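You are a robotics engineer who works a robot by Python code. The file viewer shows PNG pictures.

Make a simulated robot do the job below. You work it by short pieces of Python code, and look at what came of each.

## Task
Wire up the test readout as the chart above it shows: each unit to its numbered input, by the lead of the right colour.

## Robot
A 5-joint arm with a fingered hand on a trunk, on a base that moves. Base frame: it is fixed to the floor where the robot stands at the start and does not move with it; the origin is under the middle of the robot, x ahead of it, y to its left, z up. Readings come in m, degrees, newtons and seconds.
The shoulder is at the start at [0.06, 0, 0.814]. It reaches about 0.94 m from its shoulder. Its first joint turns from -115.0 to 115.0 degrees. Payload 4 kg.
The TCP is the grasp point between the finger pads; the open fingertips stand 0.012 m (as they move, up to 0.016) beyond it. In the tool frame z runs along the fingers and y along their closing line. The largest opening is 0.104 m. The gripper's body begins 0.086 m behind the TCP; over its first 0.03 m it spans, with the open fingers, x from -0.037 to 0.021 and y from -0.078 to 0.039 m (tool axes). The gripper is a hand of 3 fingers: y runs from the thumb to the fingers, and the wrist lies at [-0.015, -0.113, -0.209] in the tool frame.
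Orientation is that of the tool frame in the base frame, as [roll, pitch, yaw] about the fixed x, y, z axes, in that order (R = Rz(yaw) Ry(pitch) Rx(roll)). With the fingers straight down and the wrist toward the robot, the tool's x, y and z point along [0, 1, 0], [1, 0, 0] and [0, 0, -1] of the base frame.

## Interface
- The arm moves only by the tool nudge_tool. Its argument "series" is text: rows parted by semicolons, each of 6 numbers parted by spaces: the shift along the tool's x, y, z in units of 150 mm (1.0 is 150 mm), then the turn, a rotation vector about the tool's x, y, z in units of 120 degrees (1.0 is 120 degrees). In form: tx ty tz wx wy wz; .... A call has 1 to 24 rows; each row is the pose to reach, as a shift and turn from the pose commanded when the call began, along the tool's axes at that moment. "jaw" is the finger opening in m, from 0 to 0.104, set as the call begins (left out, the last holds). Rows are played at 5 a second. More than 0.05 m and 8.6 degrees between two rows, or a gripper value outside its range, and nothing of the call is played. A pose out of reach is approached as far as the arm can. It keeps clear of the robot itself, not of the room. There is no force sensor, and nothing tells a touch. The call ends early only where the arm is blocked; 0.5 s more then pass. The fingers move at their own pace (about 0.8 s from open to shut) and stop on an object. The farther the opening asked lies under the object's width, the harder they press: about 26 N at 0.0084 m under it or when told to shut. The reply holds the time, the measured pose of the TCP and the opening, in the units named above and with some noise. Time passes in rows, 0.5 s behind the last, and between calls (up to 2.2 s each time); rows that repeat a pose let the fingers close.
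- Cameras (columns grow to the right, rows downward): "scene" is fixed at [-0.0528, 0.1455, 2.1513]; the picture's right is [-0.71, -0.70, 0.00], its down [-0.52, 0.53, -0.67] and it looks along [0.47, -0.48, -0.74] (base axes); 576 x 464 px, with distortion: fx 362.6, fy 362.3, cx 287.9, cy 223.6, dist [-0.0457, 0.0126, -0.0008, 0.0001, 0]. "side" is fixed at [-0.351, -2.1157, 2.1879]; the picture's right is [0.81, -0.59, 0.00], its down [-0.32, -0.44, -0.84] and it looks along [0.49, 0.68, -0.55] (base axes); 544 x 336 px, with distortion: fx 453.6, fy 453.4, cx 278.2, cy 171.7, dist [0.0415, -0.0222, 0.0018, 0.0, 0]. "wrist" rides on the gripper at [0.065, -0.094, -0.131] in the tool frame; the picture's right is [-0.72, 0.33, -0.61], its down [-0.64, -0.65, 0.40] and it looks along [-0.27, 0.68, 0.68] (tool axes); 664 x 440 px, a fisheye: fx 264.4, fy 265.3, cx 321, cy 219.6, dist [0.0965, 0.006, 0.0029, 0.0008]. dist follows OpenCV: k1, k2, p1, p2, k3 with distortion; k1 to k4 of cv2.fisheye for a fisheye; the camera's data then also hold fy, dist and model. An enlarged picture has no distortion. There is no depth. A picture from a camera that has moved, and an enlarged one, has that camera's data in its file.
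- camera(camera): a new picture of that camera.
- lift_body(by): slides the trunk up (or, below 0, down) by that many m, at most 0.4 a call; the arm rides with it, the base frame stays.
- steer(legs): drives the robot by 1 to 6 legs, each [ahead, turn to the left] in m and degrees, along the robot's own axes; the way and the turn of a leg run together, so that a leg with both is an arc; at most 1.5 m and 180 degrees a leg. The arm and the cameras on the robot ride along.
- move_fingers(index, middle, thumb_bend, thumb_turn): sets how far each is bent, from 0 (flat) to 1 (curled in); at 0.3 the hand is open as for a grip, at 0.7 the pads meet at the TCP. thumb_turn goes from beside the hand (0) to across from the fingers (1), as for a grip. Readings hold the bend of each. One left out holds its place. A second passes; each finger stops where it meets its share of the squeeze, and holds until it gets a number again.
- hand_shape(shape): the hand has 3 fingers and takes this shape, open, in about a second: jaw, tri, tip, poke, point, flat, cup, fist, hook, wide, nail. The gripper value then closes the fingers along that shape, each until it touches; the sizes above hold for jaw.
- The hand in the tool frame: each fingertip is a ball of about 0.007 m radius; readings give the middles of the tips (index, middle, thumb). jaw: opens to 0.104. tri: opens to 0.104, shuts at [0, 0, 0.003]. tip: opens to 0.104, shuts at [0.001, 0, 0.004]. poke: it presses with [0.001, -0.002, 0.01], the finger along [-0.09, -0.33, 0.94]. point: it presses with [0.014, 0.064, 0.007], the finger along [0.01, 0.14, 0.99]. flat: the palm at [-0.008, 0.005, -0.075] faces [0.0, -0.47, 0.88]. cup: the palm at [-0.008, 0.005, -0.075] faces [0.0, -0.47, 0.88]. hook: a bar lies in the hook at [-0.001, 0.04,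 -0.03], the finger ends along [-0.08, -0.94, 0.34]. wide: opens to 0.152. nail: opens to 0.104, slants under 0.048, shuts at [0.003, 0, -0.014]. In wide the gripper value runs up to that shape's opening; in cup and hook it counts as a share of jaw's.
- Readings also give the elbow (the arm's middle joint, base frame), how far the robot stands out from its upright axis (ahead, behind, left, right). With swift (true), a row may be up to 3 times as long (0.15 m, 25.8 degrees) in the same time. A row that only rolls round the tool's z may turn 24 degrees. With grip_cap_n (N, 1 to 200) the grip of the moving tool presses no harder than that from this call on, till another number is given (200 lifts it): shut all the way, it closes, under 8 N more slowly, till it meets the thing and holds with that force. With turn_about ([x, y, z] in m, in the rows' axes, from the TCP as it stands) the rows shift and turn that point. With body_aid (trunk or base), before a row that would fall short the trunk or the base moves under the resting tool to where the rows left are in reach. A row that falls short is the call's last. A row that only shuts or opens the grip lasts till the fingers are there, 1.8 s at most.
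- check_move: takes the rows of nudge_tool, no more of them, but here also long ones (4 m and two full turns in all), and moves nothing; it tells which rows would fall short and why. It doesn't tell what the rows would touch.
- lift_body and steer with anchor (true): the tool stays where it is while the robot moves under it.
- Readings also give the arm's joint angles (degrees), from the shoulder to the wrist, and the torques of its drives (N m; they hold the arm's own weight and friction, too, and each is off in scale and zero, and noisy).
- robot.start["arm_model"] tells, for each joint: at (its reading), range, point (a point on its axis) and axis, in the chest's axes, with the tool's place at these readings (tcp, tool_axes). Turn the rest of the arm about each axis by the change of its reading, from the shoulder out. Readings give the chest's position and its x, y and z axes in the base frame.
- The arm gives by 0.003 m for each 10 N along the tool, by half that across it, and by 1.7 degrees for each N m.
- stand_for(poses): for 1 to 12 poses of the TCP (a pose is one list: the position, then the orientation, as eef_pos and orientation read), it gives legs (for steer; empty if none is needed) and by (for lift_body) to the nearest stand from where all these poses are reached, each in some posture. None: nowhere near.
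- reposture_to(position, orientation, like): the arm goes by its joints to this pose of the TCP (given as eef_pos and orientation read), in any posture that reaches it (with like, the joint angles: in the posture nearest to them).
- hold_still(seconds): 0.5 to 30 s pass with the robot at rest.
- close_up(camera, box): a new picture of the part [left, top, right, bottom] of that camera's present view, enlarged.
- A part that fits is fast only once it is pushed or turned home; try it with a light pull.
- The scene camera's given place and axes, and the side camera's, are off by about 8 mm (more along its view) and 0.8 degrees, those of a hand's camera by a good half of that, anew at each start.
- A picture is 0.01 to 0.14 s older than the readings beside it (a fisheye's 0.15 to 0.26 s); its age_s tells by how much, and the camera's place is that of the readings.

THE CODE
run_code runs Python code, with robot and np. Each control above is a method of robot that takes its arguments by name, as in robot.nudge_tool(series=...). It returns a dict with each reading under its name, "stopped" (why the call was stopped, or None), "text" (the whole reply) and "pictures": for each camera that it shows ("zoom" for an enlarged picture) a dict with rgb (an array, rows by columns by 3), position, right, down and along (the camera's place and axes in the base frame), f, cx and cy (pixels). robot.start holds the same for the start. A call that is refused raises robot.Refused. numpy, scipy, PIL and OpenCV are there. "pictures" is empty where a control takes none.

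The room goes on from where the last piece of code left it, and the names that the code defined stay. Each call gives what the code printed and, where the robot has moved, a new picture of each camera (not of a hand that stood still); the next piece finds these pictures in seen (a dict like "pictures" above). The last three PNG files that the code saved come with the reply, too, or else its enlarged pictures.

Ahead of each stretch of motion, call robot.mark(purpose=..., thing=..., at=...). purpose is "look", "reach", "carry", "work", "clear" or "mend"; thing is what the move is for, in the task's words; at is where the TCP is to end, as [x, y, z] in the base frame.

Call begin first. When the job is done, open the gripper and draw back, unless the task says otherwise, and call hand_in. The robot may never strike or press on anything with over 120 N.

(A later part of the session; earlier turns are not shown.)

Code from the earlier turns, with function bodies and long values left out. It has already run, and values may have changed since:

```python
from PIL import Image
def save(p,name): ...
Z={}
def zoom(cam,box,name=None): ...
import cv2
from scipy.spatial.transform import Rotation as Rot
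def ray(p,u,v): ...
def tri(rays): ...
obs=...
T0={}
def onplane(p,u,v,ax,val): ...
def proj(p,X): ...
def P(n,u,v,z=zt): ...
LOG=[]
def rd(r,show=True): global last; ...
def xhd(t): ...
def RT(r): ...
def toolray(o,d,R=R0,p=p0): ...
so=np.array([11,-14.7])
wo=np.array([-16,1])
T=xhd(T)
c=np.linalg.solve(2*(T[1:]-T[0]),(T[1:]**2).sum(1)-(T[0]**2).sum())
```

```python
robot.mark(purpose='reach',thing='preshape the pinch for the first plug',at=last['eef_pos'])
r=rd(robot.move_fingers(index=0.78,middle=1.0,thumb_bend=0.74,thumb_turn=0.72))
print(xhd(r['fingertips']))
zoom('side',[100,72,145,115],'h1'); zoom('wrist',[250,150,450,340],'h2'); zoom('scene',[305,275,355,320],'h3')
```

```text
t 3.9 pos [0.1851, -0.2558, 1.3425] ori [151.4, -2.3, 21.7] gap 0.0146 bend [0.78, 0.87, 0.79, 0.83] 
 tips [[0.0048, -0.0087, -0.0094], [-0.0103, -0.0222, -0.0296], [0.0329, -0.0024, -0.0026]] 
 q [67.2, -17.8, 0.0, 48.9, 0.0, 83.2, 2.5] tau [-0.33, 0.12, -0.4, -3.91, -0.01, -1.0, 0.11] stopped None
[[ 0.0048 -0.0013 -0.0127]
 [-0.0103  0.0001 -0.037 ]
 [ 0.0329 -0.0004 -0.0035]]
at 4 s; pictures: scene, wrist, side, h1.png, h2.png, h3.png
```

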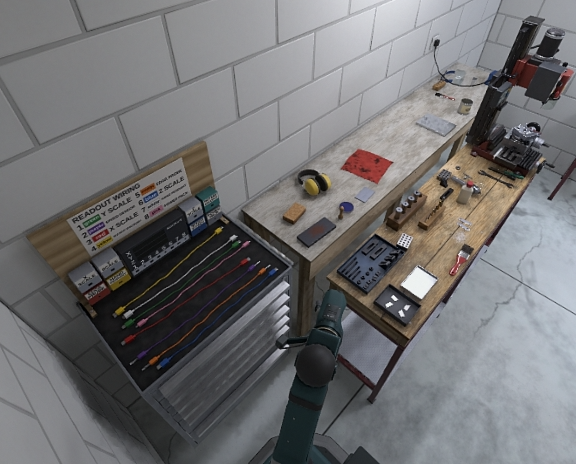

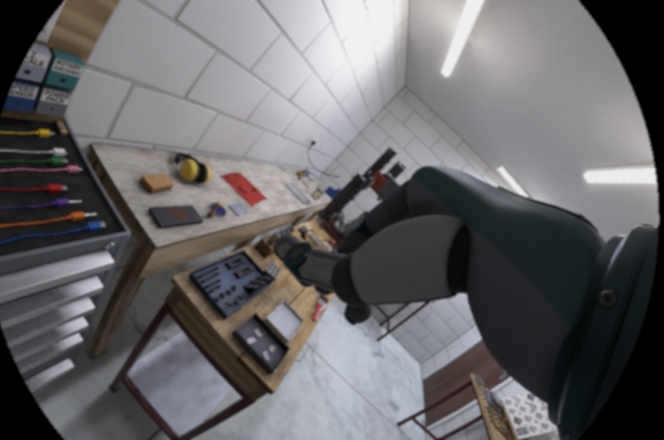

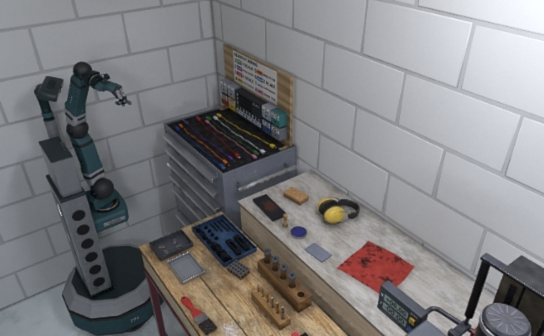

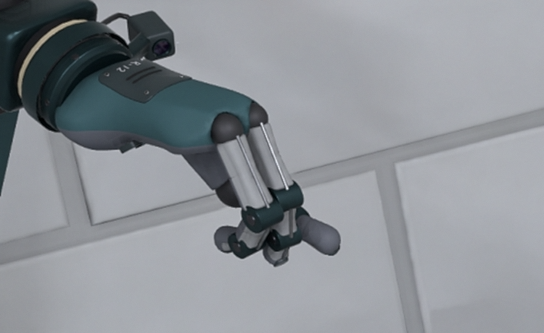

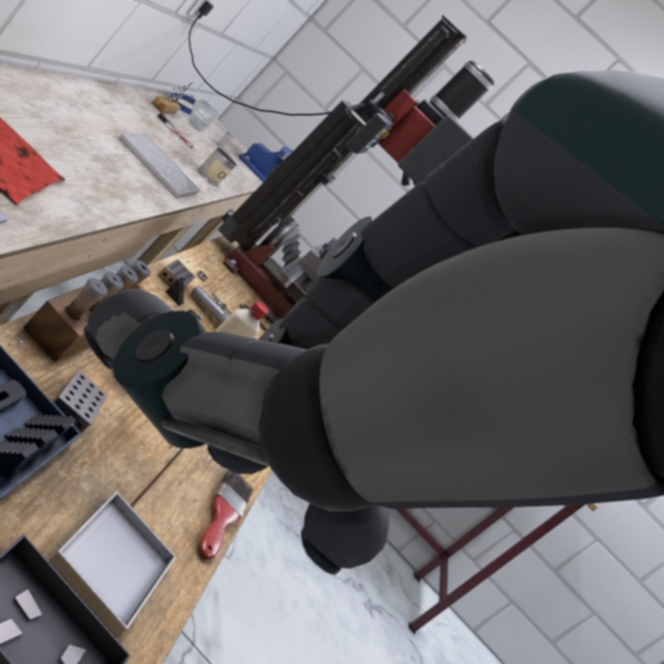

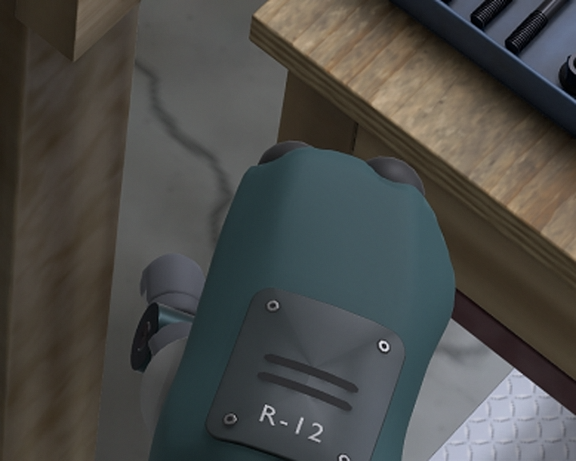

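```python
from scipy.optimize import least_squares
def simlegs(legs,s=(0,0,0)):
    x,y,h=s; h=np.radians(h); out=[]
    for d,t in legs:
        t=np.radians(t)
        for i in range(50):
            h+=t/100; x+=d/50*np.cos(h); y+=d/50*np.sin(h); h+=t/100; out.append((x,y,np.degrees(h)))
    return np.array(out)
def mk(v): return [[0,v[0]],[v[1],0],[0.11,-28-v[0]]]
s=least_squares(lambda v: simlegs(mk(v))[-1][:2]-[0.172,-0.25],[-60,0.2]).x
legs=[[round(a,3),round(b,1)] for a,b in mk(s)]; print(legs,simlegs(legs)[-1])
robot.mark(purpose='reach',thing='stand in front of the readout for the yellow lead',at=[0.215,-0.563,1.74])
r=rd(robot.steer(legs=legs)); print(r['text'])
r=rd(robot.lift_body(by=0.4)); print(r['text'])
```

```text
[[0, np.float64(-61.4)], [np.float64(0.198), 0], [0.11, np.float64(33.4)]] [  0.1719  -0.2501 -28.    ]
t 9.9 pos [0.2169, -0.5613, 1.3413] ori [151.4, -2.3, -6.1] gap 0.0146 bend [0.78, 1.0, 0.78, 0.83] 
 tips [[0.0048, -0.0087, -0.0094], [-0.0101, -0.0072, -0.0587], [0.0329, -0.0024, -0.0026]] 
 q [67.2, -17.8, 0.0, 49.0, 0.0, 83.2, 2.5] tau [-0.39, 0.36, -0.39, -3.78, 0.03, -0.99, 0.11] stopped None
time_s: 9.9
eef_pos: [0.2169, -0.5613, 1.3413]
orientation: [151.4, -2.3, -6.1]
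finger_gap: 0.0146
shape: fingers
bend: [0.78, 1.0, 0.78, 0.83]
fingertips: [[0.0048, -0.0087, -0.0094], [-0.0101, -0.0072, -0.0587], [0.0329, -0.0024, -0.0026]]
joint angles: [67.2, -17.8, 0.0, 49.0, 0.0, 83.2, 2.5]
joint torques: [-0.39, 0.36, -0.39, -3.78, 0.03, -0.99, 0.11]
elbow: [0.2286, -0.2124, 1.1501]
trunk travel left (down, up): [-0.327, 0.663]
robot x, y, heading: [0.1693, -0.2509, -28.1]
stands out: [0.286, 0.286, 0.326, 0.326]
chest position: [0.172, -0.2501, 0.8141]
chest axes: [[0.8844, -0.4667, -0.0002], [0.4667, 0.8844, -0.0001], [0.0002, 0.0, 1.0]]
t 15.4 pos [0.217, -0.5613, 1.7425] ori [151.4, -2.3, -6.1] gap 0.0146 bend [0.78, 1.0, 0.78, 0.83] 
 tips [[0.0048, -0.0087, -0.0094], [-0.0101, -0.0072, -0.0587], [0.0329, -0.0024, -0.0026]] 
 q [67.2, -17.8, 0.0, 49.1, 0.0, 83.1, 2.5] tau [-0.57, -0.12, -0.28, -3.8, -0.01, -1.04, 0.14] stopped None
time_s: 15.4
eef_pos: [0.217, -0.5613, 1.7425]
orientation: [151.4, -2.3, -6.1]
finger_gap: 0.0146
shape: fingers
bend: [0.78, 1.0, 0.78, 0.83]
fingertips: [[0.0048, -0.0087, -0.0094], [-0.0101, -0.0072, -0.0587], [0.0329, -0.0024, -0.0026]]
joint angles: [67.2, -17.8, 0.0, 49.1, 0.0, 83.1, 2.5]
joint torques: [-0.57, -0.12, -0.28, -3.8, -0.01, -1.04, 0.14]
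elbow: [0.2306, -0.2086, 1.5481]
trunk travel left (down, up): [-0.727, 0.263]
robot x, y, heading: [0.1692, -0.2508, -28.1]
stands out: [0.286, 0.286, 0.326, 0.326]
chest position: [0.1725, -0.25, 1.2139]
chest axes: [[0.8846, -0.4663, 0.0001], [0.4663, 0.8846, -0.0002], [0.0, 0.0003, 1.0]]
at 15 s; pictures: scene, wrist, side
```

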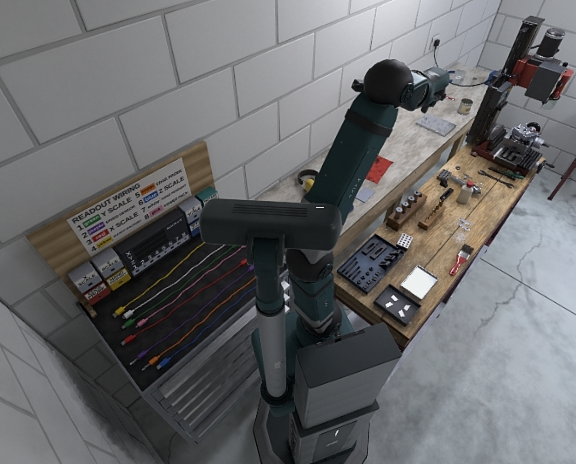

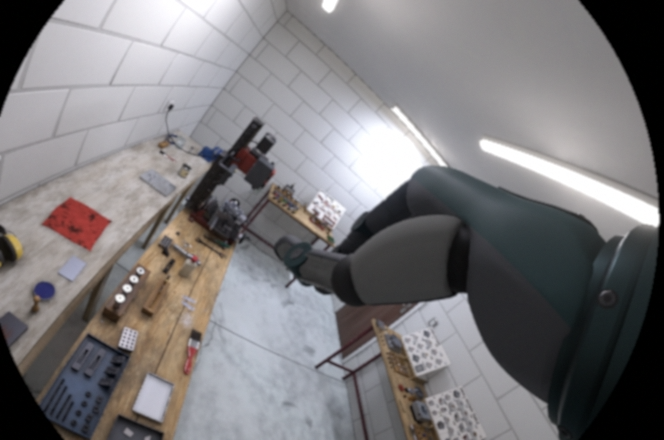

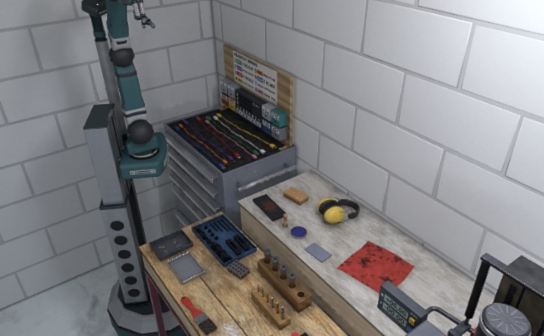

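```python
AM=robot.start['arm_model']; JI=[0,1,3,5,6]
AT=np.array(AM['at'])[JI]; PT=np.array(AM['point'])[JI]; AX=np.array(AM['axis'])[JI]; AX/=np.linalg.norm(AX,axis=1)[:,None]
RG=np.array(AM['range'])[JI]
TA=Rot.from_matrix(np.array(AM['tool_axes']).T).as_matrix()
def H(R=np.eye(3),p=(0,0,0)):
    T=np.eye(4);T[:3,:3]=R;T[:3,3]=p;return T
inv=np.linalg.inv
def chest(r): return H(Rot.from_matrix(np.array(r['chest axes']).T).as_matrix(),r['chest position'])
def Tm(r): return H(*RT(r))
def qm(r): return np.array(r['joint angles'])[JI]
def fkall(q,C):
    T=C.copy(); pts=[]
    for i in range(5):
        R=Rot.from_rotvec(AX[i]*np.radians(q[i]-AT[i])).as_matrix()
        T=T@H(R,PT[i]-R@PT[i]); pts.append((T@np.r_[PT[i],1])[:3])
    return T@H(TA,AM['tcp']),np.array(pts)
def fk(q,C): return fkall(q,C)[0]
Wt=TA.T@AX[4]; print('w in tool',Wt)
Xt=np.array([1.,0,0]); Xt=Xt-Wt*(Xt@Wt); Xt/=np.linalg.norm(Xt); Ht=np.cross(Wt,Xt)
HF=H(np.stack([Xt,Ht,Wt],1))
def Gframe(gam,c):
    g=np.radians(gam); p=np.array([-np.sin(g),-np.cos(g),0]);u=np.array([0,0,-1.])
    return HF@H(np.stack([p,np.cross(u,p),u],1),c)
G=Gframe(14,(0.0213,0.0025,-0.004))
def Wp(pos,yaw,pitch=0,roll=0): return H(Rot.from_euler('xyz',[roll,pitch,yaw],degrees=True).as_matrix(),pos)
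def ik(Tg,G,q0,C,wr=(1,1,1)):
    def res(q):
        T=fk(q,C)@G
        return np.r_[(T[:3,3]-Tg[:3,3])*100,np.array(wr)*Rot.from_matrix(Tg[:3,:3].T@T[:3,:3]).as_rotvec()]
    s=least_squares(res,np.clip(q0,RG[:,0]+.6,RG[:,1]-.6),bounds=(RG[:,0]+.5,RG[:,1]-.5),x_scale=57,xtol=1e-12,ftol=1e-12,gtol=1e-12)
    e=res(s.x); return s.x,e[:3]/100,np.degrees(e[3:]/np.array(wr))
C=chest(last); print(fk(qm(last),C)-Tm(last))
for nm,pos,yaw,q7 in [('yL',(0.8345,0.115,0.96),90,130),('ROT',(0.875,-0.381,1.10),0,-170),('4',(0.875,-0.1026,1.02),0,-150),('1',(0.875,-0.009,1.02),0,-150)]:
    print(nm,*ik(Wp(pos,yaw),G,[-30,70,40,70,q7],C))
```

```text
w in tool [0.     0.6018 0.7986]
[[ 0.0001  0.0012  0.0003  0.0004]
 [ 0.0012 -0.0002  0.0002 -0.0012]
 [-0.0003 -0.0002 -0.0001 -0.0002]
 [ 0.      0.      0.      0.    ]]
yL [-60.9964  71.0715  40.7849  68.1418 137.1935] [-0.  0.  0.] [-0.0063  0.0096 -0.    ]
ROT [ -22.356    49.1601   59.2169   71.6279 -171.4469] [-0. -0.  0.] [-0.0114  0.0011  0.    ]
4 [ -47.0423   62.343    47.8045   69.8532 -146.7607] [-0.  0.  0.] [-0.0114 -0.004  -0.    ]
1 [ -54.2937   80.6503   12.2962   86.3029 -139.6677] [-0. -0. -0.] [ 0.323  -0.6769  0.1585]
at 15 s; pictures: none, as the robot has not moved
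```

```python
def rowstr(T0,Ts):
    rows=[]
    for T in Ts:
        D=inv(T0)@T; rows.append(' '.join('%.6f'%v for v in np.r_[D[:3,3]/0.15,np.degrees(Rot.from_matrix(D[:3,:3]).as_rotvec())/120]))
    return '; '.join(rows)
def stepsz(A,B):
    D=inv(A)@B; return np.linalg.norm(D[:3,3]),np.degrees(Rot.from_matrix(D[:3,:3]).magnitude())
def resample(Td,dl=0.04,da=8.0,ease=True):
    s=np.r_[0,np.cumsum([max(a/dl,b/da,1e-9) for a,b in (stepsz(Td[i],Td[i+1]) for i in range(len(Td)-1))])]
    L=s[-1]
    if ease and L>2:
        n=int(np.ceil(L+1)); w=np.ones(n); w[0]=w[-1]=0.5
    else:
        n=max(1,int(np.ceil(L-1e-6))); w=np.ones(n)
    t=np.cumsum(w)/w.sum()*L; out=[]
    for x in t:
        i=min(max(np.searchsorted(s,x)-1,0),len(Td)-2); f=np.clip((x-s[i])/(s[i+1]-s[i]),0,1)
        A,B=Td[i],Td[i+1]; rv=Rot.from_matrix(A[:3,:3].T@B[:3,:3]).as_rotvec()
        out.append(H(A[:3,:3]@Rot.from_rotvec(rv*f).as_matrix(),A[:3,3]*(1-f)+B[:3,3]*f))
    return out
def play(Ts,show=True,**kw):
    global Tcmd
    nc=int(np.ceil(len(Ts)/24)); per=int(np.ceil(len(Ts)/nc))
    for i in range(0,len(Ts),per):
        ch=Ts[i:i+per]
        r=rd(robot.nudge_tool(series=rowstr(Tcmd,ch),**kw),False)
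        Tcmd=ch[-1].copy(); LOG[-1]['Tcmd']=Tcmd.copy()
        if r['stopped']:
            print('STOPPED',r['stopped']); print(r['text']); return r
    if show:
        print('t',r['time_s'],'meas-cmd mm',np.round((Tm(r)[:3,3]-Tcmd[:3,3])*1000,1),'deg',np.round(np.degrees(Rot.from_matrix(Tm(r)[:3,:3]@Tcmd[:3,:3].T).as_rotvec()),2),'q',qm(r),'tau',np.array(r['joint torques'])[JI],'chest z',r['chest position'][2])
    return r
def avgT(A,B): return H(Rot.from_matrix([A[:3,:3],B[:3,:3]]).mean().as_matrix(),(A[:3,3]+B[:3,3])/2)
Tcmd=avgT(Tm(last),fk(qm(last),C))
q1,e,a=ik(Wp((0.64,-0.28,1.20),150),G,[-20,50,70,60,45],C); print(q1,e,a)
q0=qm(last)
Td=[fk(q0+(q1-q0)*t,C) for t in np.linspace(0,1,100)]; Td[0]=Tcmd
Ts=resample(Td,0.048,8.3); print(len(Ts),np.array([T[:3,3] for T in Ts])[::3])
print(robot.check_move(series=rowstr(Tcmd,Ts[:24]))['text'])
```

```text
[-20.774    6.9921 107.8291  65.1841  36.9711] [-0. -0.  0.] [ 0.0105  0.0044 -0.    ]
20 [[ 0.2302 -0.5763  1.7299]
 [ 0.3264 -0.6314  1.6486]
 [ 0.4332 -0.6361  1.5617]
 [ 0.53   -0.5957  1.4723]
 [ 0.6017 -0.5195  1.3825]
 [ 0.6374 -0.4197  1.2942]
 [ 0.6293 -0.3113  1.2096]]
every row is in reach
fingertips at the last pose, as now bent (base frame): [[0.626, -0.289, 1.21], [0.637, -0.321, 1.247], [0.646, -0.269, 1.2]]
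at 15 s; pictures: scene, wrist, side
```

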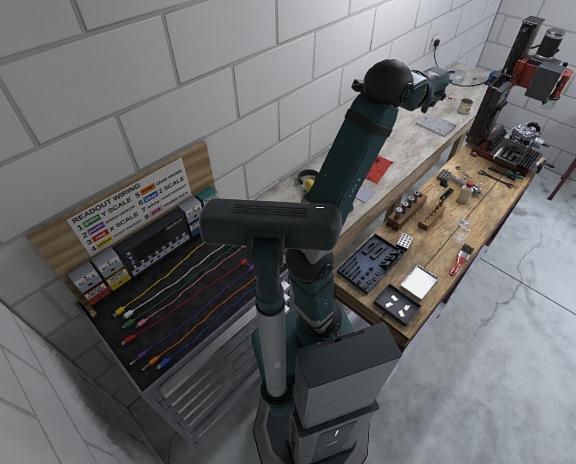

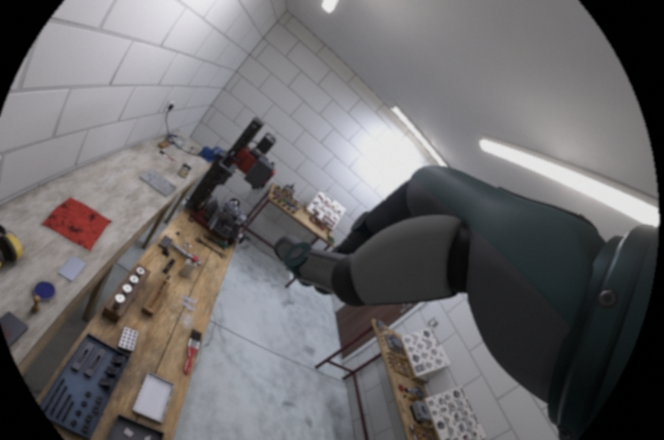

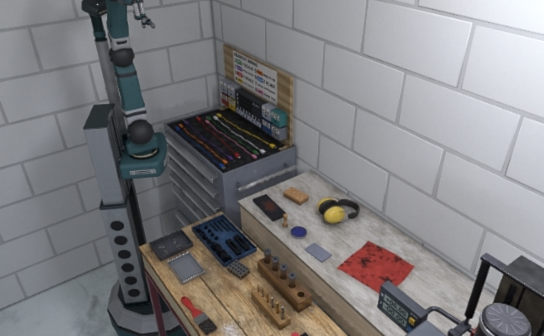

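```python
robot.mark(purpose='reach',thing='yellow lead, left plug',at=[0.813,0.115,0.96])
q1,e,a=ik(Wp((0.65,-0.28,1.12),150),G,[-20,50,70,60,45],C)
Td=[fk(q0+(q1-q0)*t,C) for t in np.linspace(0,1,100)]; Td[0]=Tcmd
r=play(resample(Td,0.048,8.3)); print(r['text']); print(list(r['pictures']))
```

```text
t 20.4 meas-cmd mm [-2.1  1.1  1.5] deg [-0.06  0.07  0.1 ] q [-20.9  14.  112.8  53.2  37.1] tau [  0.05 -12.6   -6.97  -0.05   0.01] chest z 1.2139
time_s: 20.4
eef_pos: [0.6313, -0.2925, 1.1175]
orientation: [-143.0, 0.1, 46.1]
finger_gap: 0.0146
shape: fingers
bend: [0.78, 1.0, 0.78, 0.83]
fingertips: [[0.0048, -0.0087, -0.0094], [-0.0101, -0.0072, -0.0587], [0.0329, -0.0024, -0.0026]]
joint angles: [-20.9, 14.0, 0.0, 112.8, 0.0, 53.2, 37.1]
joint torques: [0.05, -12.6, -0.36, -6.97, 0.01, -0.05, 0.01]
elbow: [0.3442, -0.2902, 1.533]
joints allow a turn about the tool's z of: [0.0, 0.0]
trunk travel left (down, up): [-0.727, 0.263]
robot x, y, heading: [0.1692, -0.2508, -28.1]
stands out: [0.512, 0.286, 0.326, 0.326]
chest position: [0.1726, -0.2502, 1.2139]
chest axes: [[0.8846, -0.4664, 0.0], [0.4664, 0.8846, -0.0001], [0.0, 0.0001, 1.0]]
[]
at 20 s; pictures: scene, wrist, side
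```

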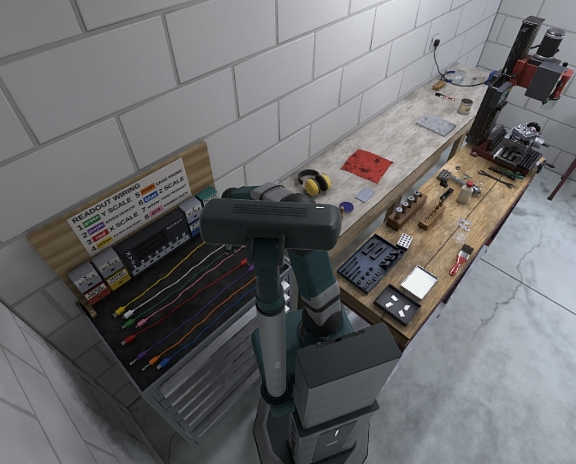

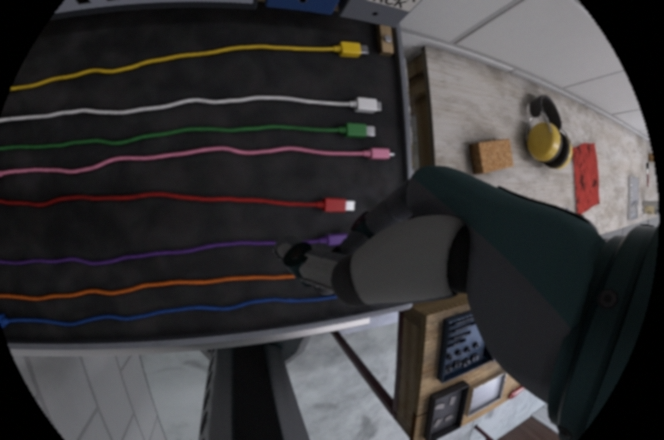

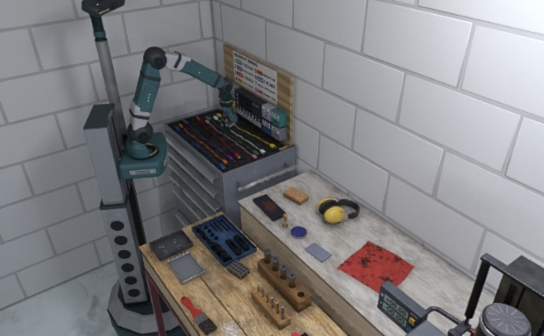

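```python
HUE={'y':(48,14),'g':(130,30),'k':(333,18),'r':(0,12),'p':(272,18),'o':(26,10),'b':(220,16)}
def cmask(rgb,c):
    hsv=cv2.cvtColor(cv2.GaussianBlur(rgb,(0,0),1.2),cv2.COLOR_RGB2HSV_FULL).astype(float)
    h=hsv[...,0]*360/256;s=hsv[...,1]/255;v=hsv[...,2]
    if c=='w': return ((s<0.15)&(v>110)).astype(np.uint8)
    h0,dh=HUE[c]; d=np.abs((h-h0+180)%360-180)
    ch=s*v
    m=(d<dh)&(s>(0.2 if c=='k' else 0.35))&(ch>12)
    if m.sum()<50: return m.astype(np.uint8)
    return (m&(ch>0.3*np.percentile(ch[m],60))).astype(np.uint8)
def curcam(cam): return robot.camera(camera=cam)['pictures'][cam]
def zoomat(cam,X,size,base=None,name=None):
    b=base or curcam(cam); uv=proj(b,X)[0]; dist=np.linalg.norm(np.array(X)-b['position'])
    hh,ww=b['rgb'].shape[:2]
    if not(4<uv[0]<ww-4 and 4<uv[1]<hh-4): return None
    hp=max(size/2*b['f']/dist,8); hp=min(hp,uv[0],ww-uv[0],uv[1],hh-uv[1])
    try: return zoom(cam,[round(uv[0]-hp),round(uv[1]-hp),round(uv[0]+hp),round(uv[1]+hp)],name)
    except robot.Refused as ex: print(ex); return None
def blob(p,X,c):
    dist=(np.array(X)-p['position'])@p['along']; ppm=p['f']/dist
    m=cmask(p['rgb'],c); k=int(0.0095*ppm)|1
    m=cv2.morphologyEx(m,cv2.MORPH_CLOSE,cv2.getStructuringElement(cv2.MORPH_ELLIPSE,(k//4|1,k//4|1)))
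    m=cv2.morphologyEx(m,cv2.MORPH_OPEN,cv2.getStructuringElement(cv2.MORPH_ELLIPSE,(k,k)))
    n,lab,st,cen=cv2.connectedComponentsWithStats(m)
    if n<2: return None
    uv=proj(p,X)[0]; i=1+np.argmin(np.linalg.norm(cen[1:]-uv,axis=1))
    return cen[i],(lab==i).astype(np.uint8),st[i,4]/ppm**2*1e6
def montage(ims,name,w=160,cols=6):
    ims=[cv2.resize(i,(w,w),interpolation=cv2.INTER_AREA) for i in ims]
    cols=min(cols,len(ims))
    while len(ims)%cols: ims.append(np.zeros((w,w,3),np.uint8))
    Image.fromarray(np.vstack([np.hstack(ims[i:i+cols]) for i in range(0,len(ims),cols)])).save(name+'.png')
T0.update({'kL':np.array([0.738,0.089,0.958]),'rL':np.array([0.68,0.145,0.958]),'pL':np.array([0.631,0.148,0.958]),'oL':np.array([0.585,0.132,0.958]),'bL':np.array([0.554,0.11,0.958])})
OBS=[]; STOPS=[]
def newstop():
    STOPS.append(dict(Tm=Tm(last),fk=fk(qm(last),chest(last)),Tcmd=Tcmd.copy(),cam={k:v for k,v in curcam('wrist').items() if k!='rgb'},tips=np.array(last['fingertips']))); return len(STOPS)-1
def camrec(p): return {k:v for k,v in p.items() if k!='rgb'}
def survey(cam,keys,si=None,size=0.07):
    b=curcam(cam); ims=[];out=[]
    for k in keys:
        p=zoomat(cam,T0[k],size,b)
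        if p is None: continue
        bl=blob(p,T0[k],k[0])
        if bl is None: continue
        im=p['rgb'].copy(); cs,_=cv2.findContours(bl[1],cv2.RETR_EXTERNAL,cv2.CHAIN_APPROX_NONE); cv2.drawContours(im,cs,-1,(0,255,255),2)
        cv2.putText(im,f'{cam[:2]} {k} {bl[2]:.0f}',(5,50),0,1.8,(255,255,255),4); ims.append(im)
        out.append(dict(key=k,cam=cam,stop=si,p=camrec(p),uv=bl[0]))
    return out,ims
si=newstop()
PK=[c+s for s in 'RL' for c in 'ygkrpob']
o1,i1=survey('wrist',['yR','gR','kR','rR'],si)
o2,i2=survey('side',PK)
o3,i3=survey('scene',PK[7:])
montage(i1+i2+i3,'m',w=130,cols=7)
```

```text
at 20 s; pictures: m.png
```

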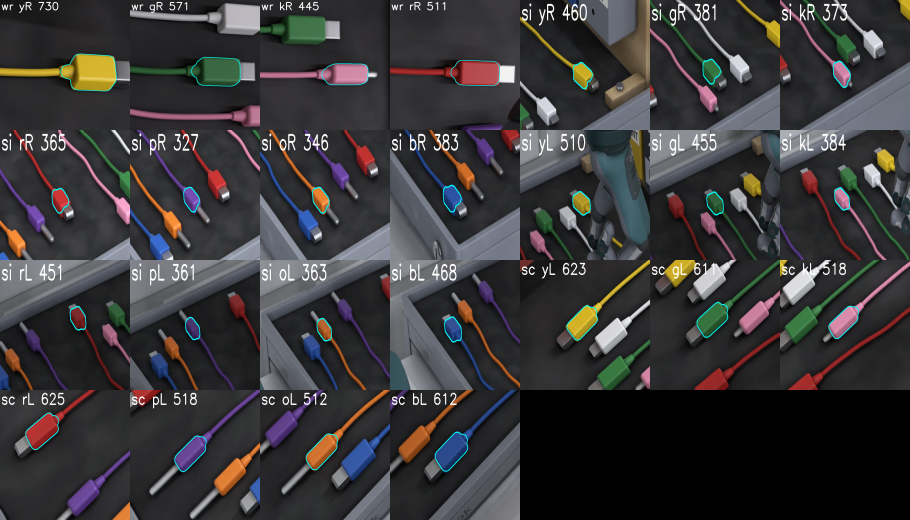

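```python
OBS+=o1+o3+[o for o in o2 if o['key'][1]=='L' or o['key'][0] in 'kpo']
for k in PK[:7]:
    bl=blob(Z['s_right'],T0[k],k[0]); OBS.append(dict(key=k,cam='scene',stop=None,p=camrec(Z['s_right']),uv=bl[0]))
from scipy.interpolate import PchipInterpolator
def state(T,G):
    P=T@G; e=Rot.from_matrix(P[:3,:3]).as_euler('xyz',degrees=True); return P[:3,3].copy(),e
def path(way,G,n=40):
    # way: list of (x,y,z,yaw[,pitch,roll]); starts at the commanded pose; yaw is unwrapped from curyaw
    p,e=state(Tcmd,G); y0=curyaw+((e[2]-curyaw+180)%360-180)
    W=np.array([list(p)+[y0,e[1],e[0]]]+[list(w)+[0]*(6-len(w)) for w in way])
    d=np.diff(W,axis=0); s=np.r_[0,np.cumsum(np.maximum(np.linalg.norm(d[:,:3],axis=1)/0.04,np.abs(d[:,3:]).max(1)/8)+1e-6)]
    f=PchipInterpolator(s,W); t=np.linspace(0,s[-1],n*len(way)); V=f(t)
    return [Wp(v[:3],v[3],v[4],v[5])@inv(G) for v in V],V
def feas(Td,q0=None,every=1):
    q=qm(last) if q0 is None else q0; Q=[];we=wa=0; Cc=chest(last)
    for T in Td[::every]:
        q,e,a=ik(T@G,G,q,Cc); Q.append(q); we=max(we,np.linalg.norm(e)); wa=max(wa,np.linalg.norm(a))
    return np.array(Q),we,wa
def go(way,dl=0.04,da=8.0,dry=False,tol=2.5,hold=0,**kw):
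    global curyaw
    Td,V=path(way,G); Ts=resample(Td,dl,da); Q,we,wa=feas(Ts)
    if dry or we>0.001 or wa>tol:
        print('rows',len(Ts),'worst mm',we*1000,'deg',wa,'qmin',Q.min(0),'qmax',Q.max(0),'qend',Q[-1]); 
        if not dry: raise RuntimeError('infeasible')
        return
    r=play(Ts+[Ts[-1]]*hold,**kw); curyaw=V[-1,3]; return r
curyaw=150
go([(0.76,-0.11,1.08,112)])
si=newstop()
```

```text
t 22.4 meas-cmd mm [-0.9  0.6  0.9] deg [0.1  0.01 0.1 ] q [-42.3  31.2  93.8  55.   96.4] tau [ -0.95 -16.43  -7.01  -0.03   0.08] chest z 1.2139
at 22 s; pictures: scene, wrist, side
```

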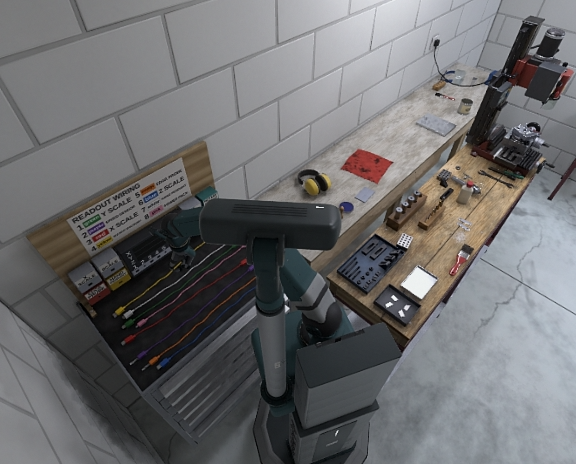

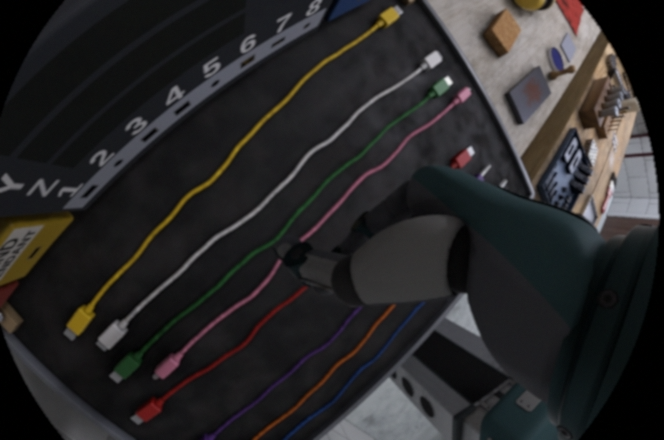

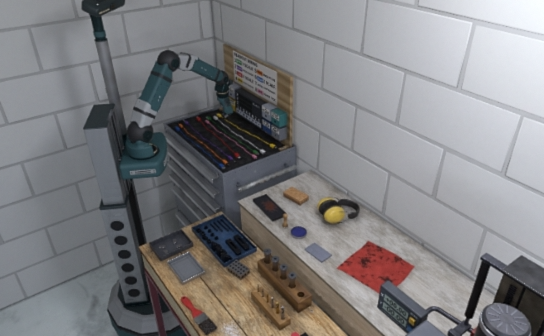

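```python
def sockblob(p,X,uv0=None,rad=0.014):
    dist=(np.array(X)-p['position'])@p['along']; ppm=p['f']/dist
    g=cv2.GaussianBlur(p['rgb'].astype(np.float32).max(2),(0,0),1.0)
    uv=proj(p,X)[0] if uv0 is None else np.array(uv0,float)
    k=int(0.018*ppm)|1
    bg=cv2.morphologyEx(g,cv2.MORPH_CLOSE,cv2.getStructuringElement(cv2.MORPH_ELLIPSE,(k,k)))
    m=((g<0.55*bg)&(bg>35)).astype(np.uint8)
    m=cv2.morphologyEx(m,cv2.MORPH_CLOSE,np.ones((3,3),np.uint8))
    n,lab,st,cen=cv2.connectedComponentsWithStats(m); best=None
    for i in range(1,n):
        A=st[i,4]/ppm**2*1e6; d=np.linalg.norm(cen[i]-uv)/ppm
        if 4<A<170 and d<rad and max(st[i,2],st[i,3])/ppm<0.02:
            pts=np.argwhere(lab==i)[:,::-1].astype(np.int32); hull=cv2.convexHull(pts); sol=st[i,4]/max(cv2.contourArea(hull),1)
            if sol>0.75 and (best is None or d<best[0]):
                mm=np.zeros_like(m); cv2.fillConvexPoly(mm,hull,1); best=(d,np.argwhere(mm)[:,::-1].mean(0),mm,A)
    return best and best[1:]
def surveys(cam,keys,si=None,size=0.05,pic=None,uvs=None):
    b=curcam(cam); ims=[];out=[]
    for k in keys:
        p=pic or zoomat(cam,T0[k],size,b)
        if p is None: continue
        bl=sockblob(p,T0[k],uvs[k] if uvs else None)
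        im=p['rgb'].copy()
        if bl is not None:
            cs,_=cv2.findContours(bl[1],cv2.RETR_EXTERNAL,cv2.CHAIN_APPROX_NONE); cv2.drawContours(im,cs,-1,(0,255,255),2)
            out.append(dict(key=k,cam=cam,stop=si,p=camrec(p),uv=bl[0]))
        cv2.putText(im,f'{cam[:2]} {k}',(5,50),0,1.8,(255,255,0),4); ims.append(im)
    return out,ims
SK=list('12345678')+['X','Y','EDGE','HAND','Z','ROT','SPEED','POWER']
o1,i1=survey('wrist',['yR','gR','kR','yL','gL','kL','rL'],si)
o2,i2=surveys('wrist',list('1234567')+['HAND'],si)
o3=[]
for k in SK:
    for n,u,v in obs[k]:
        cam='scene' if n[0]=='s' else 'side'
        bl=sockblob(Z[n],T0[k],(u,v),0.005)
        uv=np.array([u,v],float) if bl is None else bl[0]
        print(k,n,None if bl is None else np.round(uv-[u,v],1),end='; ')
        o3.append(dict(key=k,cam=cam,stop=None,p=camrec(Z[n]),uv=uv))
montage(i1+i2,'m',w=150,cols=5)
b=curcam('scene'); Th=Tm(last); c=(Th@G)[:3,3]
zoomat('scene',c+[0,0,0.01],0.11,name='h3'); zoomat('side',c+[0,0,0.01],0.11,name='h1')
for n in('h3','h1'): print(proj(Z[n],(Th@np.c_[np.array(last['fingertips']),np.ones(3)].T).T[:,:3]))
```

```text
1 s_ro [-0.9 -0.6]; 1 d_r [ 0.1 -0.4]; 2 s_ro [0.4 0.5]; 2 d_r [ 0.3 -0.2]; 3 s_ro [-0.3  0.2]; 3 d_r [-0.1  0.2]; 4 s_ro [-0.3  0.7]; 4 d_r [-0.5  0.8]; 5 s_ro [-0.3 -0.3]; 5 d_r [-0.3  0.4]; 6 s_ro [-0.1 -0.5]; 6 d_r [-0.9  0.6]; 7 s_ro [-0.2  0.2]; 7 d_r [-0.4 -0.3]; 8 s_ro [-0.3  0.3]; 8 d_r [-0.5  0.3]; X s_ul [ 0.9 -0. ]; X d_l [-0.5 -0.8]; Y s_ul [ 0.2 -0.6]; Y d_l [ 0.1 -1.4]; EDGE s_ul [ 0.2 -1.4]; EDGE d_l None; HAND s_ul [ 0.  -0.3]; HAND d_l [-0.5  0.1]; Z s_ur [-0.6  1.6]; Z d_r [-0.6  0. ]; ROT s_ur [-0.8  1.1]; ROT d_r [-0.5  0.8]; SPEED s_ur [ 0.  -0.1]; SPEED d_r [0.1 0.9]; POWER s_ur [0. 0.]; POWER d_r [0.  0.5]; [[322.9658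 275.0361]
 [427.6546 127.011 ]
 [256.1298 237.8527]]
[[228.0828 182.4354]
 [242.7237 123.4336]
 [293.1413 182.5964]]
at 22 s; pictures: m.png, h3.png, h1.png
```

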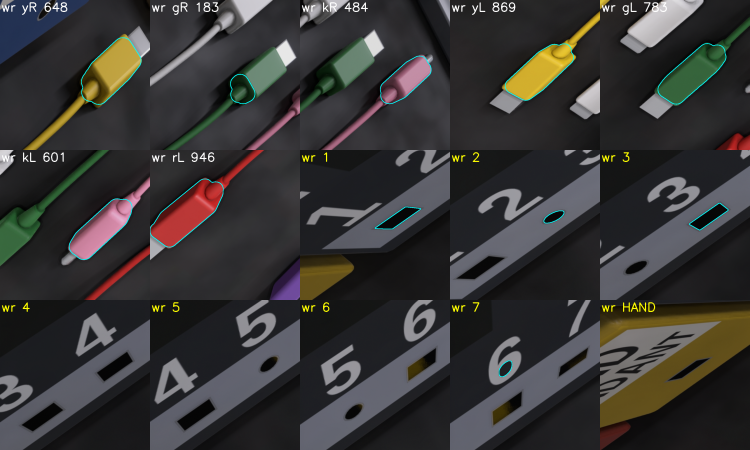

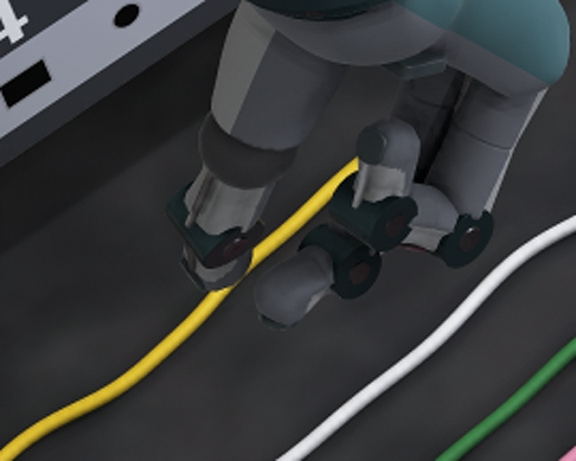

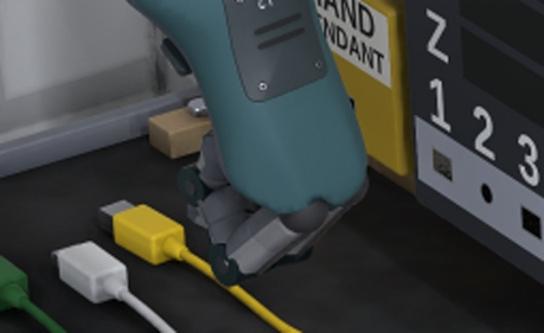

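```python
OBS+=[o for o in o1 if o['key'] in('yR','kR','yL','gL','kL')]+[o for o in o2 if o['key'] in '123']+o3
tw=(Th@np.c_[np.array(last['fingertips']),np.ones(3)].T).T[:,:3]
FIX=[dict(cam='scene',stop=None,p=camrec(Z['h3']),uv=np.array(uv,float),X=X,sig=0.0015) for uv,X in zip([(283,288),(388,148),(216,256)],tw)]
def Rc(p): return Rot.from_matrix(np.stack([p['right'],p['down'],p['along']],1)).as_matrix()
BASE={c:camrec(robot.start['pictures'][c]) for c in('scene','side')}
CAL={c:np.zeros(6) for c in('scene','side','wrist')}; SD={}
def fixcam(p,cam,base=None,d=None,sd=None):
    d=CAL[cam] if d is None else d
    Rb=Rc(base if cam=='wrist' else BASE[cam]); R=Rb@Rot.from_rotvec(d[:3]).as_matrix()@Rb.T@Rc(p); pos=np.array(p['position'])+Rb@d[3:]
    if sd is not None: R=Rot.from_rotvec(sd[:3]).as_matrix()@R; pos=pos+sd[3:]
    q=dict(p); q.update(position=pos,right=R[:,0],down=R[:,1],along=R[:,2]); return q
def bundle(verbose=True):
    keys=sorted({o['key'] for o in OBS}); cams=['scene','side','wrist']; ss=sorted({o['stop'] for o in OBS+FIX if o['cam']=='wrist'})
    x0=np.r_[np.concatenate([CAL[c] for c in cams]),np.concatenate([SD.get(s,np.zeros(6)) for s in ss]),np.concatenate([T0[k] for k in keys])]
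    no=18+6*len(ss)
    pre=[]
    for o in OBS+FIX:
        Rb=Rc(STOPS[o['stop']]['cam'] if o['cam']=='wrist' else BASE[o['cam']]); o_,d_=ray(o['p'],*o['uv']); pre.append((Rb,o_,Rb.T@d_))
    def parts(x):
        dR=[Rot.from_rotvec(x[6*i:6*i+3]).as_matrix() for i in range(3)]; sR=[Rot.from_rotvec(x[18+6*i:21+6*i]).as_matrix() for i in range(len(ss))]
        out=[]
        for o,(Rb,o_,dc) in zip(OBS+FIX,pre):
            ci=cams.index(o['cam']); d=Rb@dR[ci]@dc; pos=o_+Rb@x[6*ci+3:6*ci+6]
            if ci==2: j=ss.index(o['stop']); d=sR[j]@d; pos=pos+x[21+6*j:24+6*j]
            X=o['X'] if 'X' in o else x[no+3*keys.index(o['key']):][:3]
            v=X-pos; out.append(v-d*(v@d))
        return np.array(out)
    sig=np.array([o.get('sig',(0.0008 if o['key'] not in SK else {'scene':0.0003,'side':0.0005,'wrist':0.0003}[o['cam']]) if 'key' in o else 0.001) for o in OBS+FIX])
    def res(x):
        r=[(parts(x)/sig[:,None]).ravel()]
        for i,f in enumerate((1,1,0.6)): r.append(x[6*i:6*i+6]/(f*np.array([.014,.014,.014,.008,.008,.012])))
        r.append(x[18:no]/np.tile([.0015]*3+[.0006]*3,len(ss)))
        return np.concatenate(r)
    s=least_squares(res,x0,loss='soft_l1',f_scale=2,x_scale=0.001); x=s.x
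    for i,c in enumerate(cams): CAL[c]=x[6*i:6*i+6]
    for i,t in enumerate(ss): SD[t]=x[18+6*i:24+6*i]
    for i,k in enumerate(keys): T0[k]=x[no+3*i:no+3*i+3]
    sd=np.sqrt(np.diag(inv(s.jac.T@s.jac))); e=np.linalg.norm(parts(x),axis=1)*1000
    if verbose:
        for i,c in enumerate(cams): print(c,np.degrees(CAL[c][:3]),CAL[c][3:]*1000,'+-',np.round(sd[6*i+3:6*i+6]*1000,1))
        for i,k in enumerate(keys): print(k,T0[k],np.round(sd[no+3*i:no+3*i+3]*1000,1))
        print('rms',np.sqrt((e**2).mean()),[(o.get('key'),o['cam'],o['stop'],round(v,1)) for o,v in zip(OBS+FIX,e) if v>1.2])
bundle()
```

```text
scene [0.0477 0.3923 0.4331] [ 1.3938 -0.003  -1.2434] +- [6.  6.  6.4]
side [0.1943 0.0777 0.1565] [ 0.9631 -1.4845 -1.4481] +- [7.1 7.2 9.6]
wrist [ 0.2208 -0.1956 -0.4181] [-4.4167 -1.1385  1.877 ] +- [2.1 2.4 2.5]
1 [ 0.8894 -0.0188  1.0331] [2.1 1.3 2.9]
2 [ 0.8895 -0.0499  1.0332] [2.1 1.2 3. ]
3 [ 0.8896 -0.081   1.0332] [2.1 1.2 3. ]
4 [ 0.8897 -0.1121  1.0333] [2.  1.2 3. ]
5 [ 0.8898 -0.1433  1.0335] [2.  1.2 3. ]
6 [ 0.8898 -0.1745  1.0335] [2.  1.2 3. ]
7 [ 0.8898 -0.2055  1.0337] [2.  1.2 3. ]
8 [ 0.89   -0.2366  1.0336] [1.9 1.2 3. ]
EDGE [0.8894 0.1359 1.0325] [2.5 1.7 3.1]
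HAND [0.8892 0.0514 1.0332] [2.3 1.4 3. ]
POWER [ 0.8902 -0.3901  1.0338] [2.  1.5 3.2]
ROT [ 0.8903 -0.3901  1.1139] [1.9 1.5 3.2]
SPEED [ 0.8902 -0.3059  1.0334] [1.9 1.3 3.1]
X [0.8887 0.136  1.1134] [2.6 1.6 3. ]
Y [0.889  0.0517 1.1134] [2.4 1.4 3. ]
Z [ 0.8901 -0.3057  1.1137] [1.9 1.3 3.1]
bL [0.5528 0.1023 0.9683] [2.5 1.9 3. ]
bR [ 0.641  -0.4713  0.7992] [8.4661e+07 7.5055e+07 1.6473e+08]
gL [0.7633 0.1115 0.969 ] [2.3 1.7 3. ]
gR [ 0.7648 -0.3855  0.9692] [2.5 2.2 4.5]
kL [0.7332 0.0793 0.9691] [2.3 1.6 2.9]
kR [ 0.7355 -0.4172  0.9701] [2.  1.5 3. ]
oL [0.5842 0.1243 0.9687] [2.5 1.9 3. ]
oR [ 0.587  -0.3713  0.9694] [2.2 1.6 2.8]
pL [0.6291 0.1421 0.9686] [2.5 1.9 3. ]
pR [ 0.6284 -0.354   0.9702] [2.1 1.5 2.8]
rL [0.7094 0.1428 0.9687] [2.5 1.8 3. ]
rR [ 0.6715 -0.3531  0.9691] [2.  1.7 3.4]
yL [0.832  0.1109 0.9694] [2.4 1.7 3. ]
yR [ 0.8771 -0.3835  0.9703] [2.  1.7 3.3]
rms 0.20847407230039403 []
at 22 s; pictures: none, as the robot has not moved
```

```python
def cray(n,cam,u,v): return ray(fixcam(Z[n],cam),u,v)
def tohand(X,T=None): return (inv((Th if T is None else T)@HF)@np.r_[X,1])[:3]
for nm,a,b in [('mPIP',(470,238),(226,268)),('mDIP',(392,226),(190,185))]:
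    X,e=tri([cray('h3','scene',*a),cray('h1','side',*b)]); print(nm,tohand(X),e)
o,d=cray('h3','scene',355,272); 
for t in np.linspace(-0.012,0.012,5): print('iDIP disc',tohand(o+d*(np.linalg.norm(tw[0]-o)+t)))
cw=curcam('wrist')['position']
zoomat('scene',cw,0.12,name='h4'); zoomat('side',cw,0.14,name='h5')
for n,cam in(('h4','scene'),('h5','side')): print(proj(fixcam(Z[n],cam),cw),Z[n]['f']/np.linalg.norm(cw-Z[n]['position']))
zoom('wrist',[255,205,385,325],'h2')
print(proj(fixcam(Z['h2'],'wrist',STOPS[si]['cam']),tw))
print('unit top',onplane(fixcam(Z['s_ul'],'scene'),95,248,0,0.8887),onplane(fixcam(Z['s_ul'],'scene'),155,317,0,0.8887),onplane(fixcam(Z['s_ul'],'scene'),218,394,0,0.8887))
```

```text
mPIP [-0.0199  0.0363 -0.0132] [np.float64(9.564513852930929e-05), np.float64(9.564513852947711e-05)]
mDIP [-0.0196  0.0183 -0.0386] [np.float64(0.00028190113704538577), np.float64(0.0002819011370454735)]
iDIP disc [-0.0105  0.01   -0.0212]
iDIP disc [-0.0072  0.0117 -0.0165]
iDIP disc [-0.0039  0.0134 -0.0118]
iDIP disc [-0.0006  0.015  -0.007 ]
iDIP disc [ 0.0027  0.0167 -0.0023]
[[253.49   243.6604]] 3821.7060782074936
[[263.2462 196.1915]] 2416.399517923787
[[350.7223 381.1754]
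 [770.3306 331.5061]
 [170.2244 219.6756]]
unit top [0.8887 0.1732 1.1635] [0.8887 0.1718 1.0966] [0.8887 0.1717 1.0166]
at 22 s; pictures: h4.png, h5.png, h2.png
```

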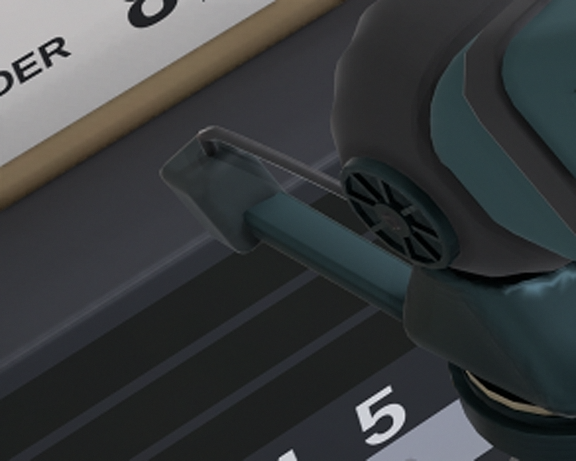

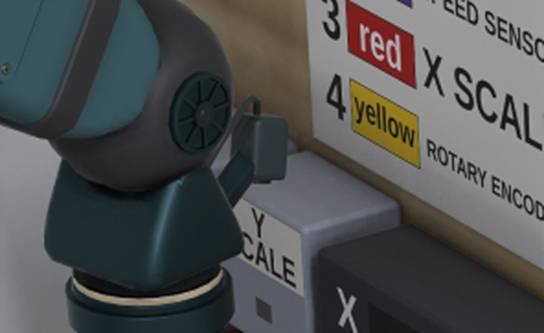

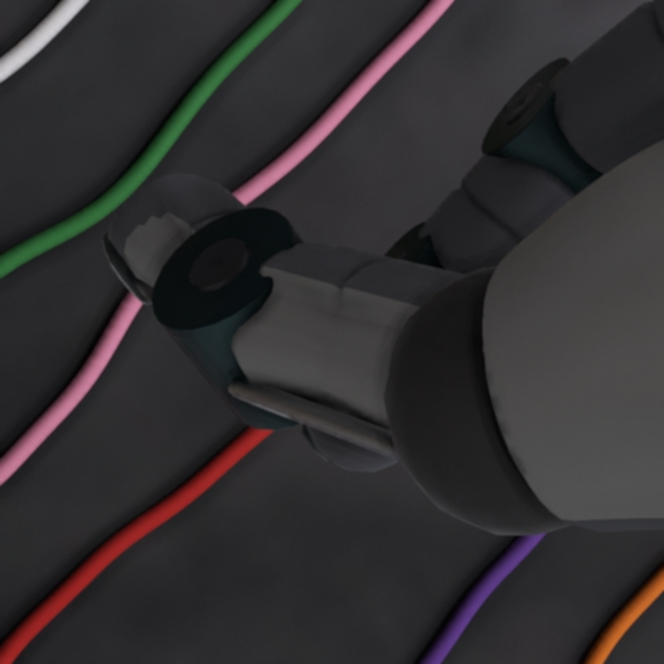

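```python
FIX+=[dict(cam='wrist',stop=si,p=camrec(Z['h2']),uv=np.array(uv,float),X=X,sig=0.0012) for uv,X in [((358,412),tw[0]),((183,243),tw[2])]]
bundle(False); print(CAL['wrist'],T0['yL'],T0['4'])
r=rd(robot.move_fingers(index=0.745,thumb_bend=0.735,thumb_turn=0.56)); print(xhd(r['fingertips']))
def lean(pos,yaw,deg):
    # plug-frame pose with the roll axis leaned in the arm's plane (wrist toward the robot)
    sh=(chest(last)@np.r_[PT[1],1])[:3]; T=Wp(pos,yaw)
    for i in range(4):
        wr=(T@inv(G)@np.array([-0.015,-0.113,-0.209,1]))[:3]; hd=np.arctan2(wr[1]-sh[1],wr[0]-sh[0])
        T=H(Rot.from_rotvec(np.radians(deg)*np.array([np.sin(hd),-np.cos(hd),0])).as_matrix()@Wp(pos,yaw)[:3,:3],pos)
    e=Rot.from_matrix(T[:3,:3]).as_euler('xyz',degrees=True)
    return (*pos,yaw+((e[2]-yaw+180)%360-180),e[1],e[0])
w=lean((T0['yL'][0]-0.002,T0['yL'][1]-0.006,1.03),90,4.5); print(w)
Tt=Wp(w[:3],*w[3:])@inv(G); print('cam',Tt@np.array([0.068,-0.094,-0.131,1]))
go([w]); si=newstop(); print(xhd(last['fingertips']),last['bend'])
```

```text
[ 0.0024 -0.0027 -0.0065 -0.0057 -0.0036  0.0041] [0.8342 0.1099 0.9667] [ 0.8917 -0.113   1.0305]
t 23.7 pos [0.738, -0.1094, 1.0766] ori [-142.9, 0.1, 8.2] gap 0.0184 bend [0.74, 1.0, 0.74, 0.75] 
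 tips [[0.0045, -0.0015, -0.0012], [-0.0101, -0.0072, -0.0587], [0.0376, -0.004, -0.0028]] 
 q [-42.4, 31.3, 0.0, 93.6, 0.0, 55.1, 96.4] tau [-0.51, -16.95, -0.35, -6.84, 0.01, -0.07, 0.04] stopped None
[[ 0.0045 -0.0005 -0.0019]
 [-0.0101  0.0296 -0.0512]
 [ 0.0376 -0.0015 -0.0046]]
(np.float64(0.8321783914038706), np.float64(0.10390171936700934), 1.03, np.float64(90.0801060812014), np.float64(-2.415932066845347), np.float64(-3.797607529694089))
cam [0.8667 0.0847 1.1892 1.    ]
t 26.0 meas-cmd mm [-1.4  1.3  1.5] deg [ 0.03 -0.01  0.19] q [-60.3  58.2  54.6  62.7 136.3] tau [ -0.37 -23.27  -6.98  -0.19   0.  ] chest z 1.2139
[[ 0.0045 -0.0005 -0.0019]
 [-0.0101  0.0296 -0.0512]
 [ 0.0504  0.0029 -0.0091]] [0.74, 1.0, 0.77, 0.68]
at 26 s; pictures: scene, wrist, side
```

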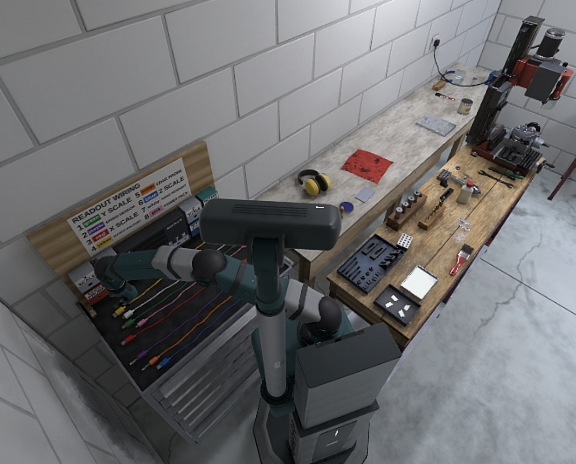

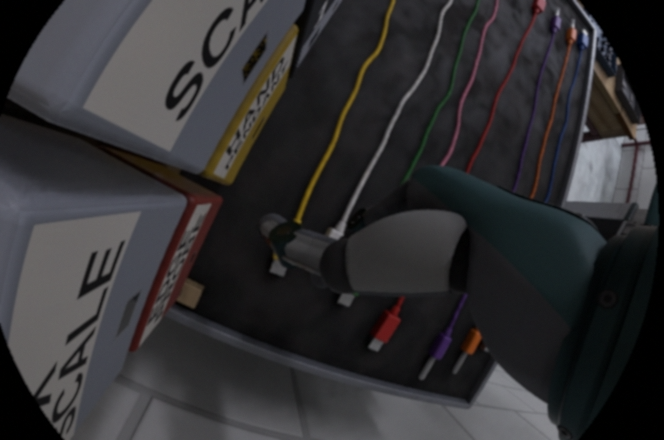

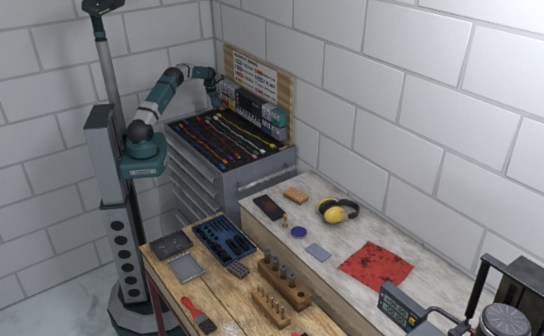

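```python
Tcmd=H(Rot.from_rotvec(np.radians([0.02,0.02,0.13])).as_matrix()@Tcmd[:3,:3],Tcmd[:3,3]+[-0.0014,0.001,0.0013])
def tipsw(r=None):
    r=r or last; return (Tm(r)@np.c_[np.array(r['fingertips']),np.ones(3)].T).T[:,:3]
def view(cam,X,size,name=None):
    b=curcam(cam); bf=fixcam(b,cam,b); p=zoomat(cam,X,size,bf,name)
    if p is None: return None
    q=fixcam(p,cam,b); q['raw']=camrec(p); q['base']=camrec(b); q['cam']=cam
    if name: Z[name]=q
    return q
def circ(im,p,X,r,col=(0,255,255)):
    uv=proj(p,X)[0]; cv2.circle(im,(int(uv[0]*8),int(uv[1]*8)),int(8*r*p['f']/np.linalg.norm(X-p['position'])),col,1,cv2.LINE_AA,3)
def boxl(im,p,T,lo,hi,col=(255,0,255)):
    V=np.array([[x,y,z,1] for x in(lo[0],hi[0]) for y in(lo[1],hi[1]) for z in(lo[2],hi[2])]); uv=(proj(p,(T@V.T).T[:,:3])*8).astype(int)
    for i in range(8):
        for b in(1,2,4):
            if i<i^b: cv2.line(im,tuple(map(int,uv[i])),tuple(map(int,uv[i^b])),col,1,cv2.LINE_AA,3)
o1,i1=survey('wrist',['rL','pL'],si); montage(i1,'m')
c=(Tm(last)@G)[:3,3]
for cam,n in(('scene','h3'),('side','h1')):
    p=view(cam,c-[0,0,0.02],0.13,n); im=p['rgb'].copy()
    for X in tipsw(): circ(im,p,X,0.007)
    boxl(im,p,Wp(T0['yL']+[0,0.0007,0],90),(-.014,-.008,-.006),(.014,.008,.006)); Image.fromarray(im).save(n+'.png')
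```

```text
at 26 s; pictures: m.png, h3.png, h1.png
```

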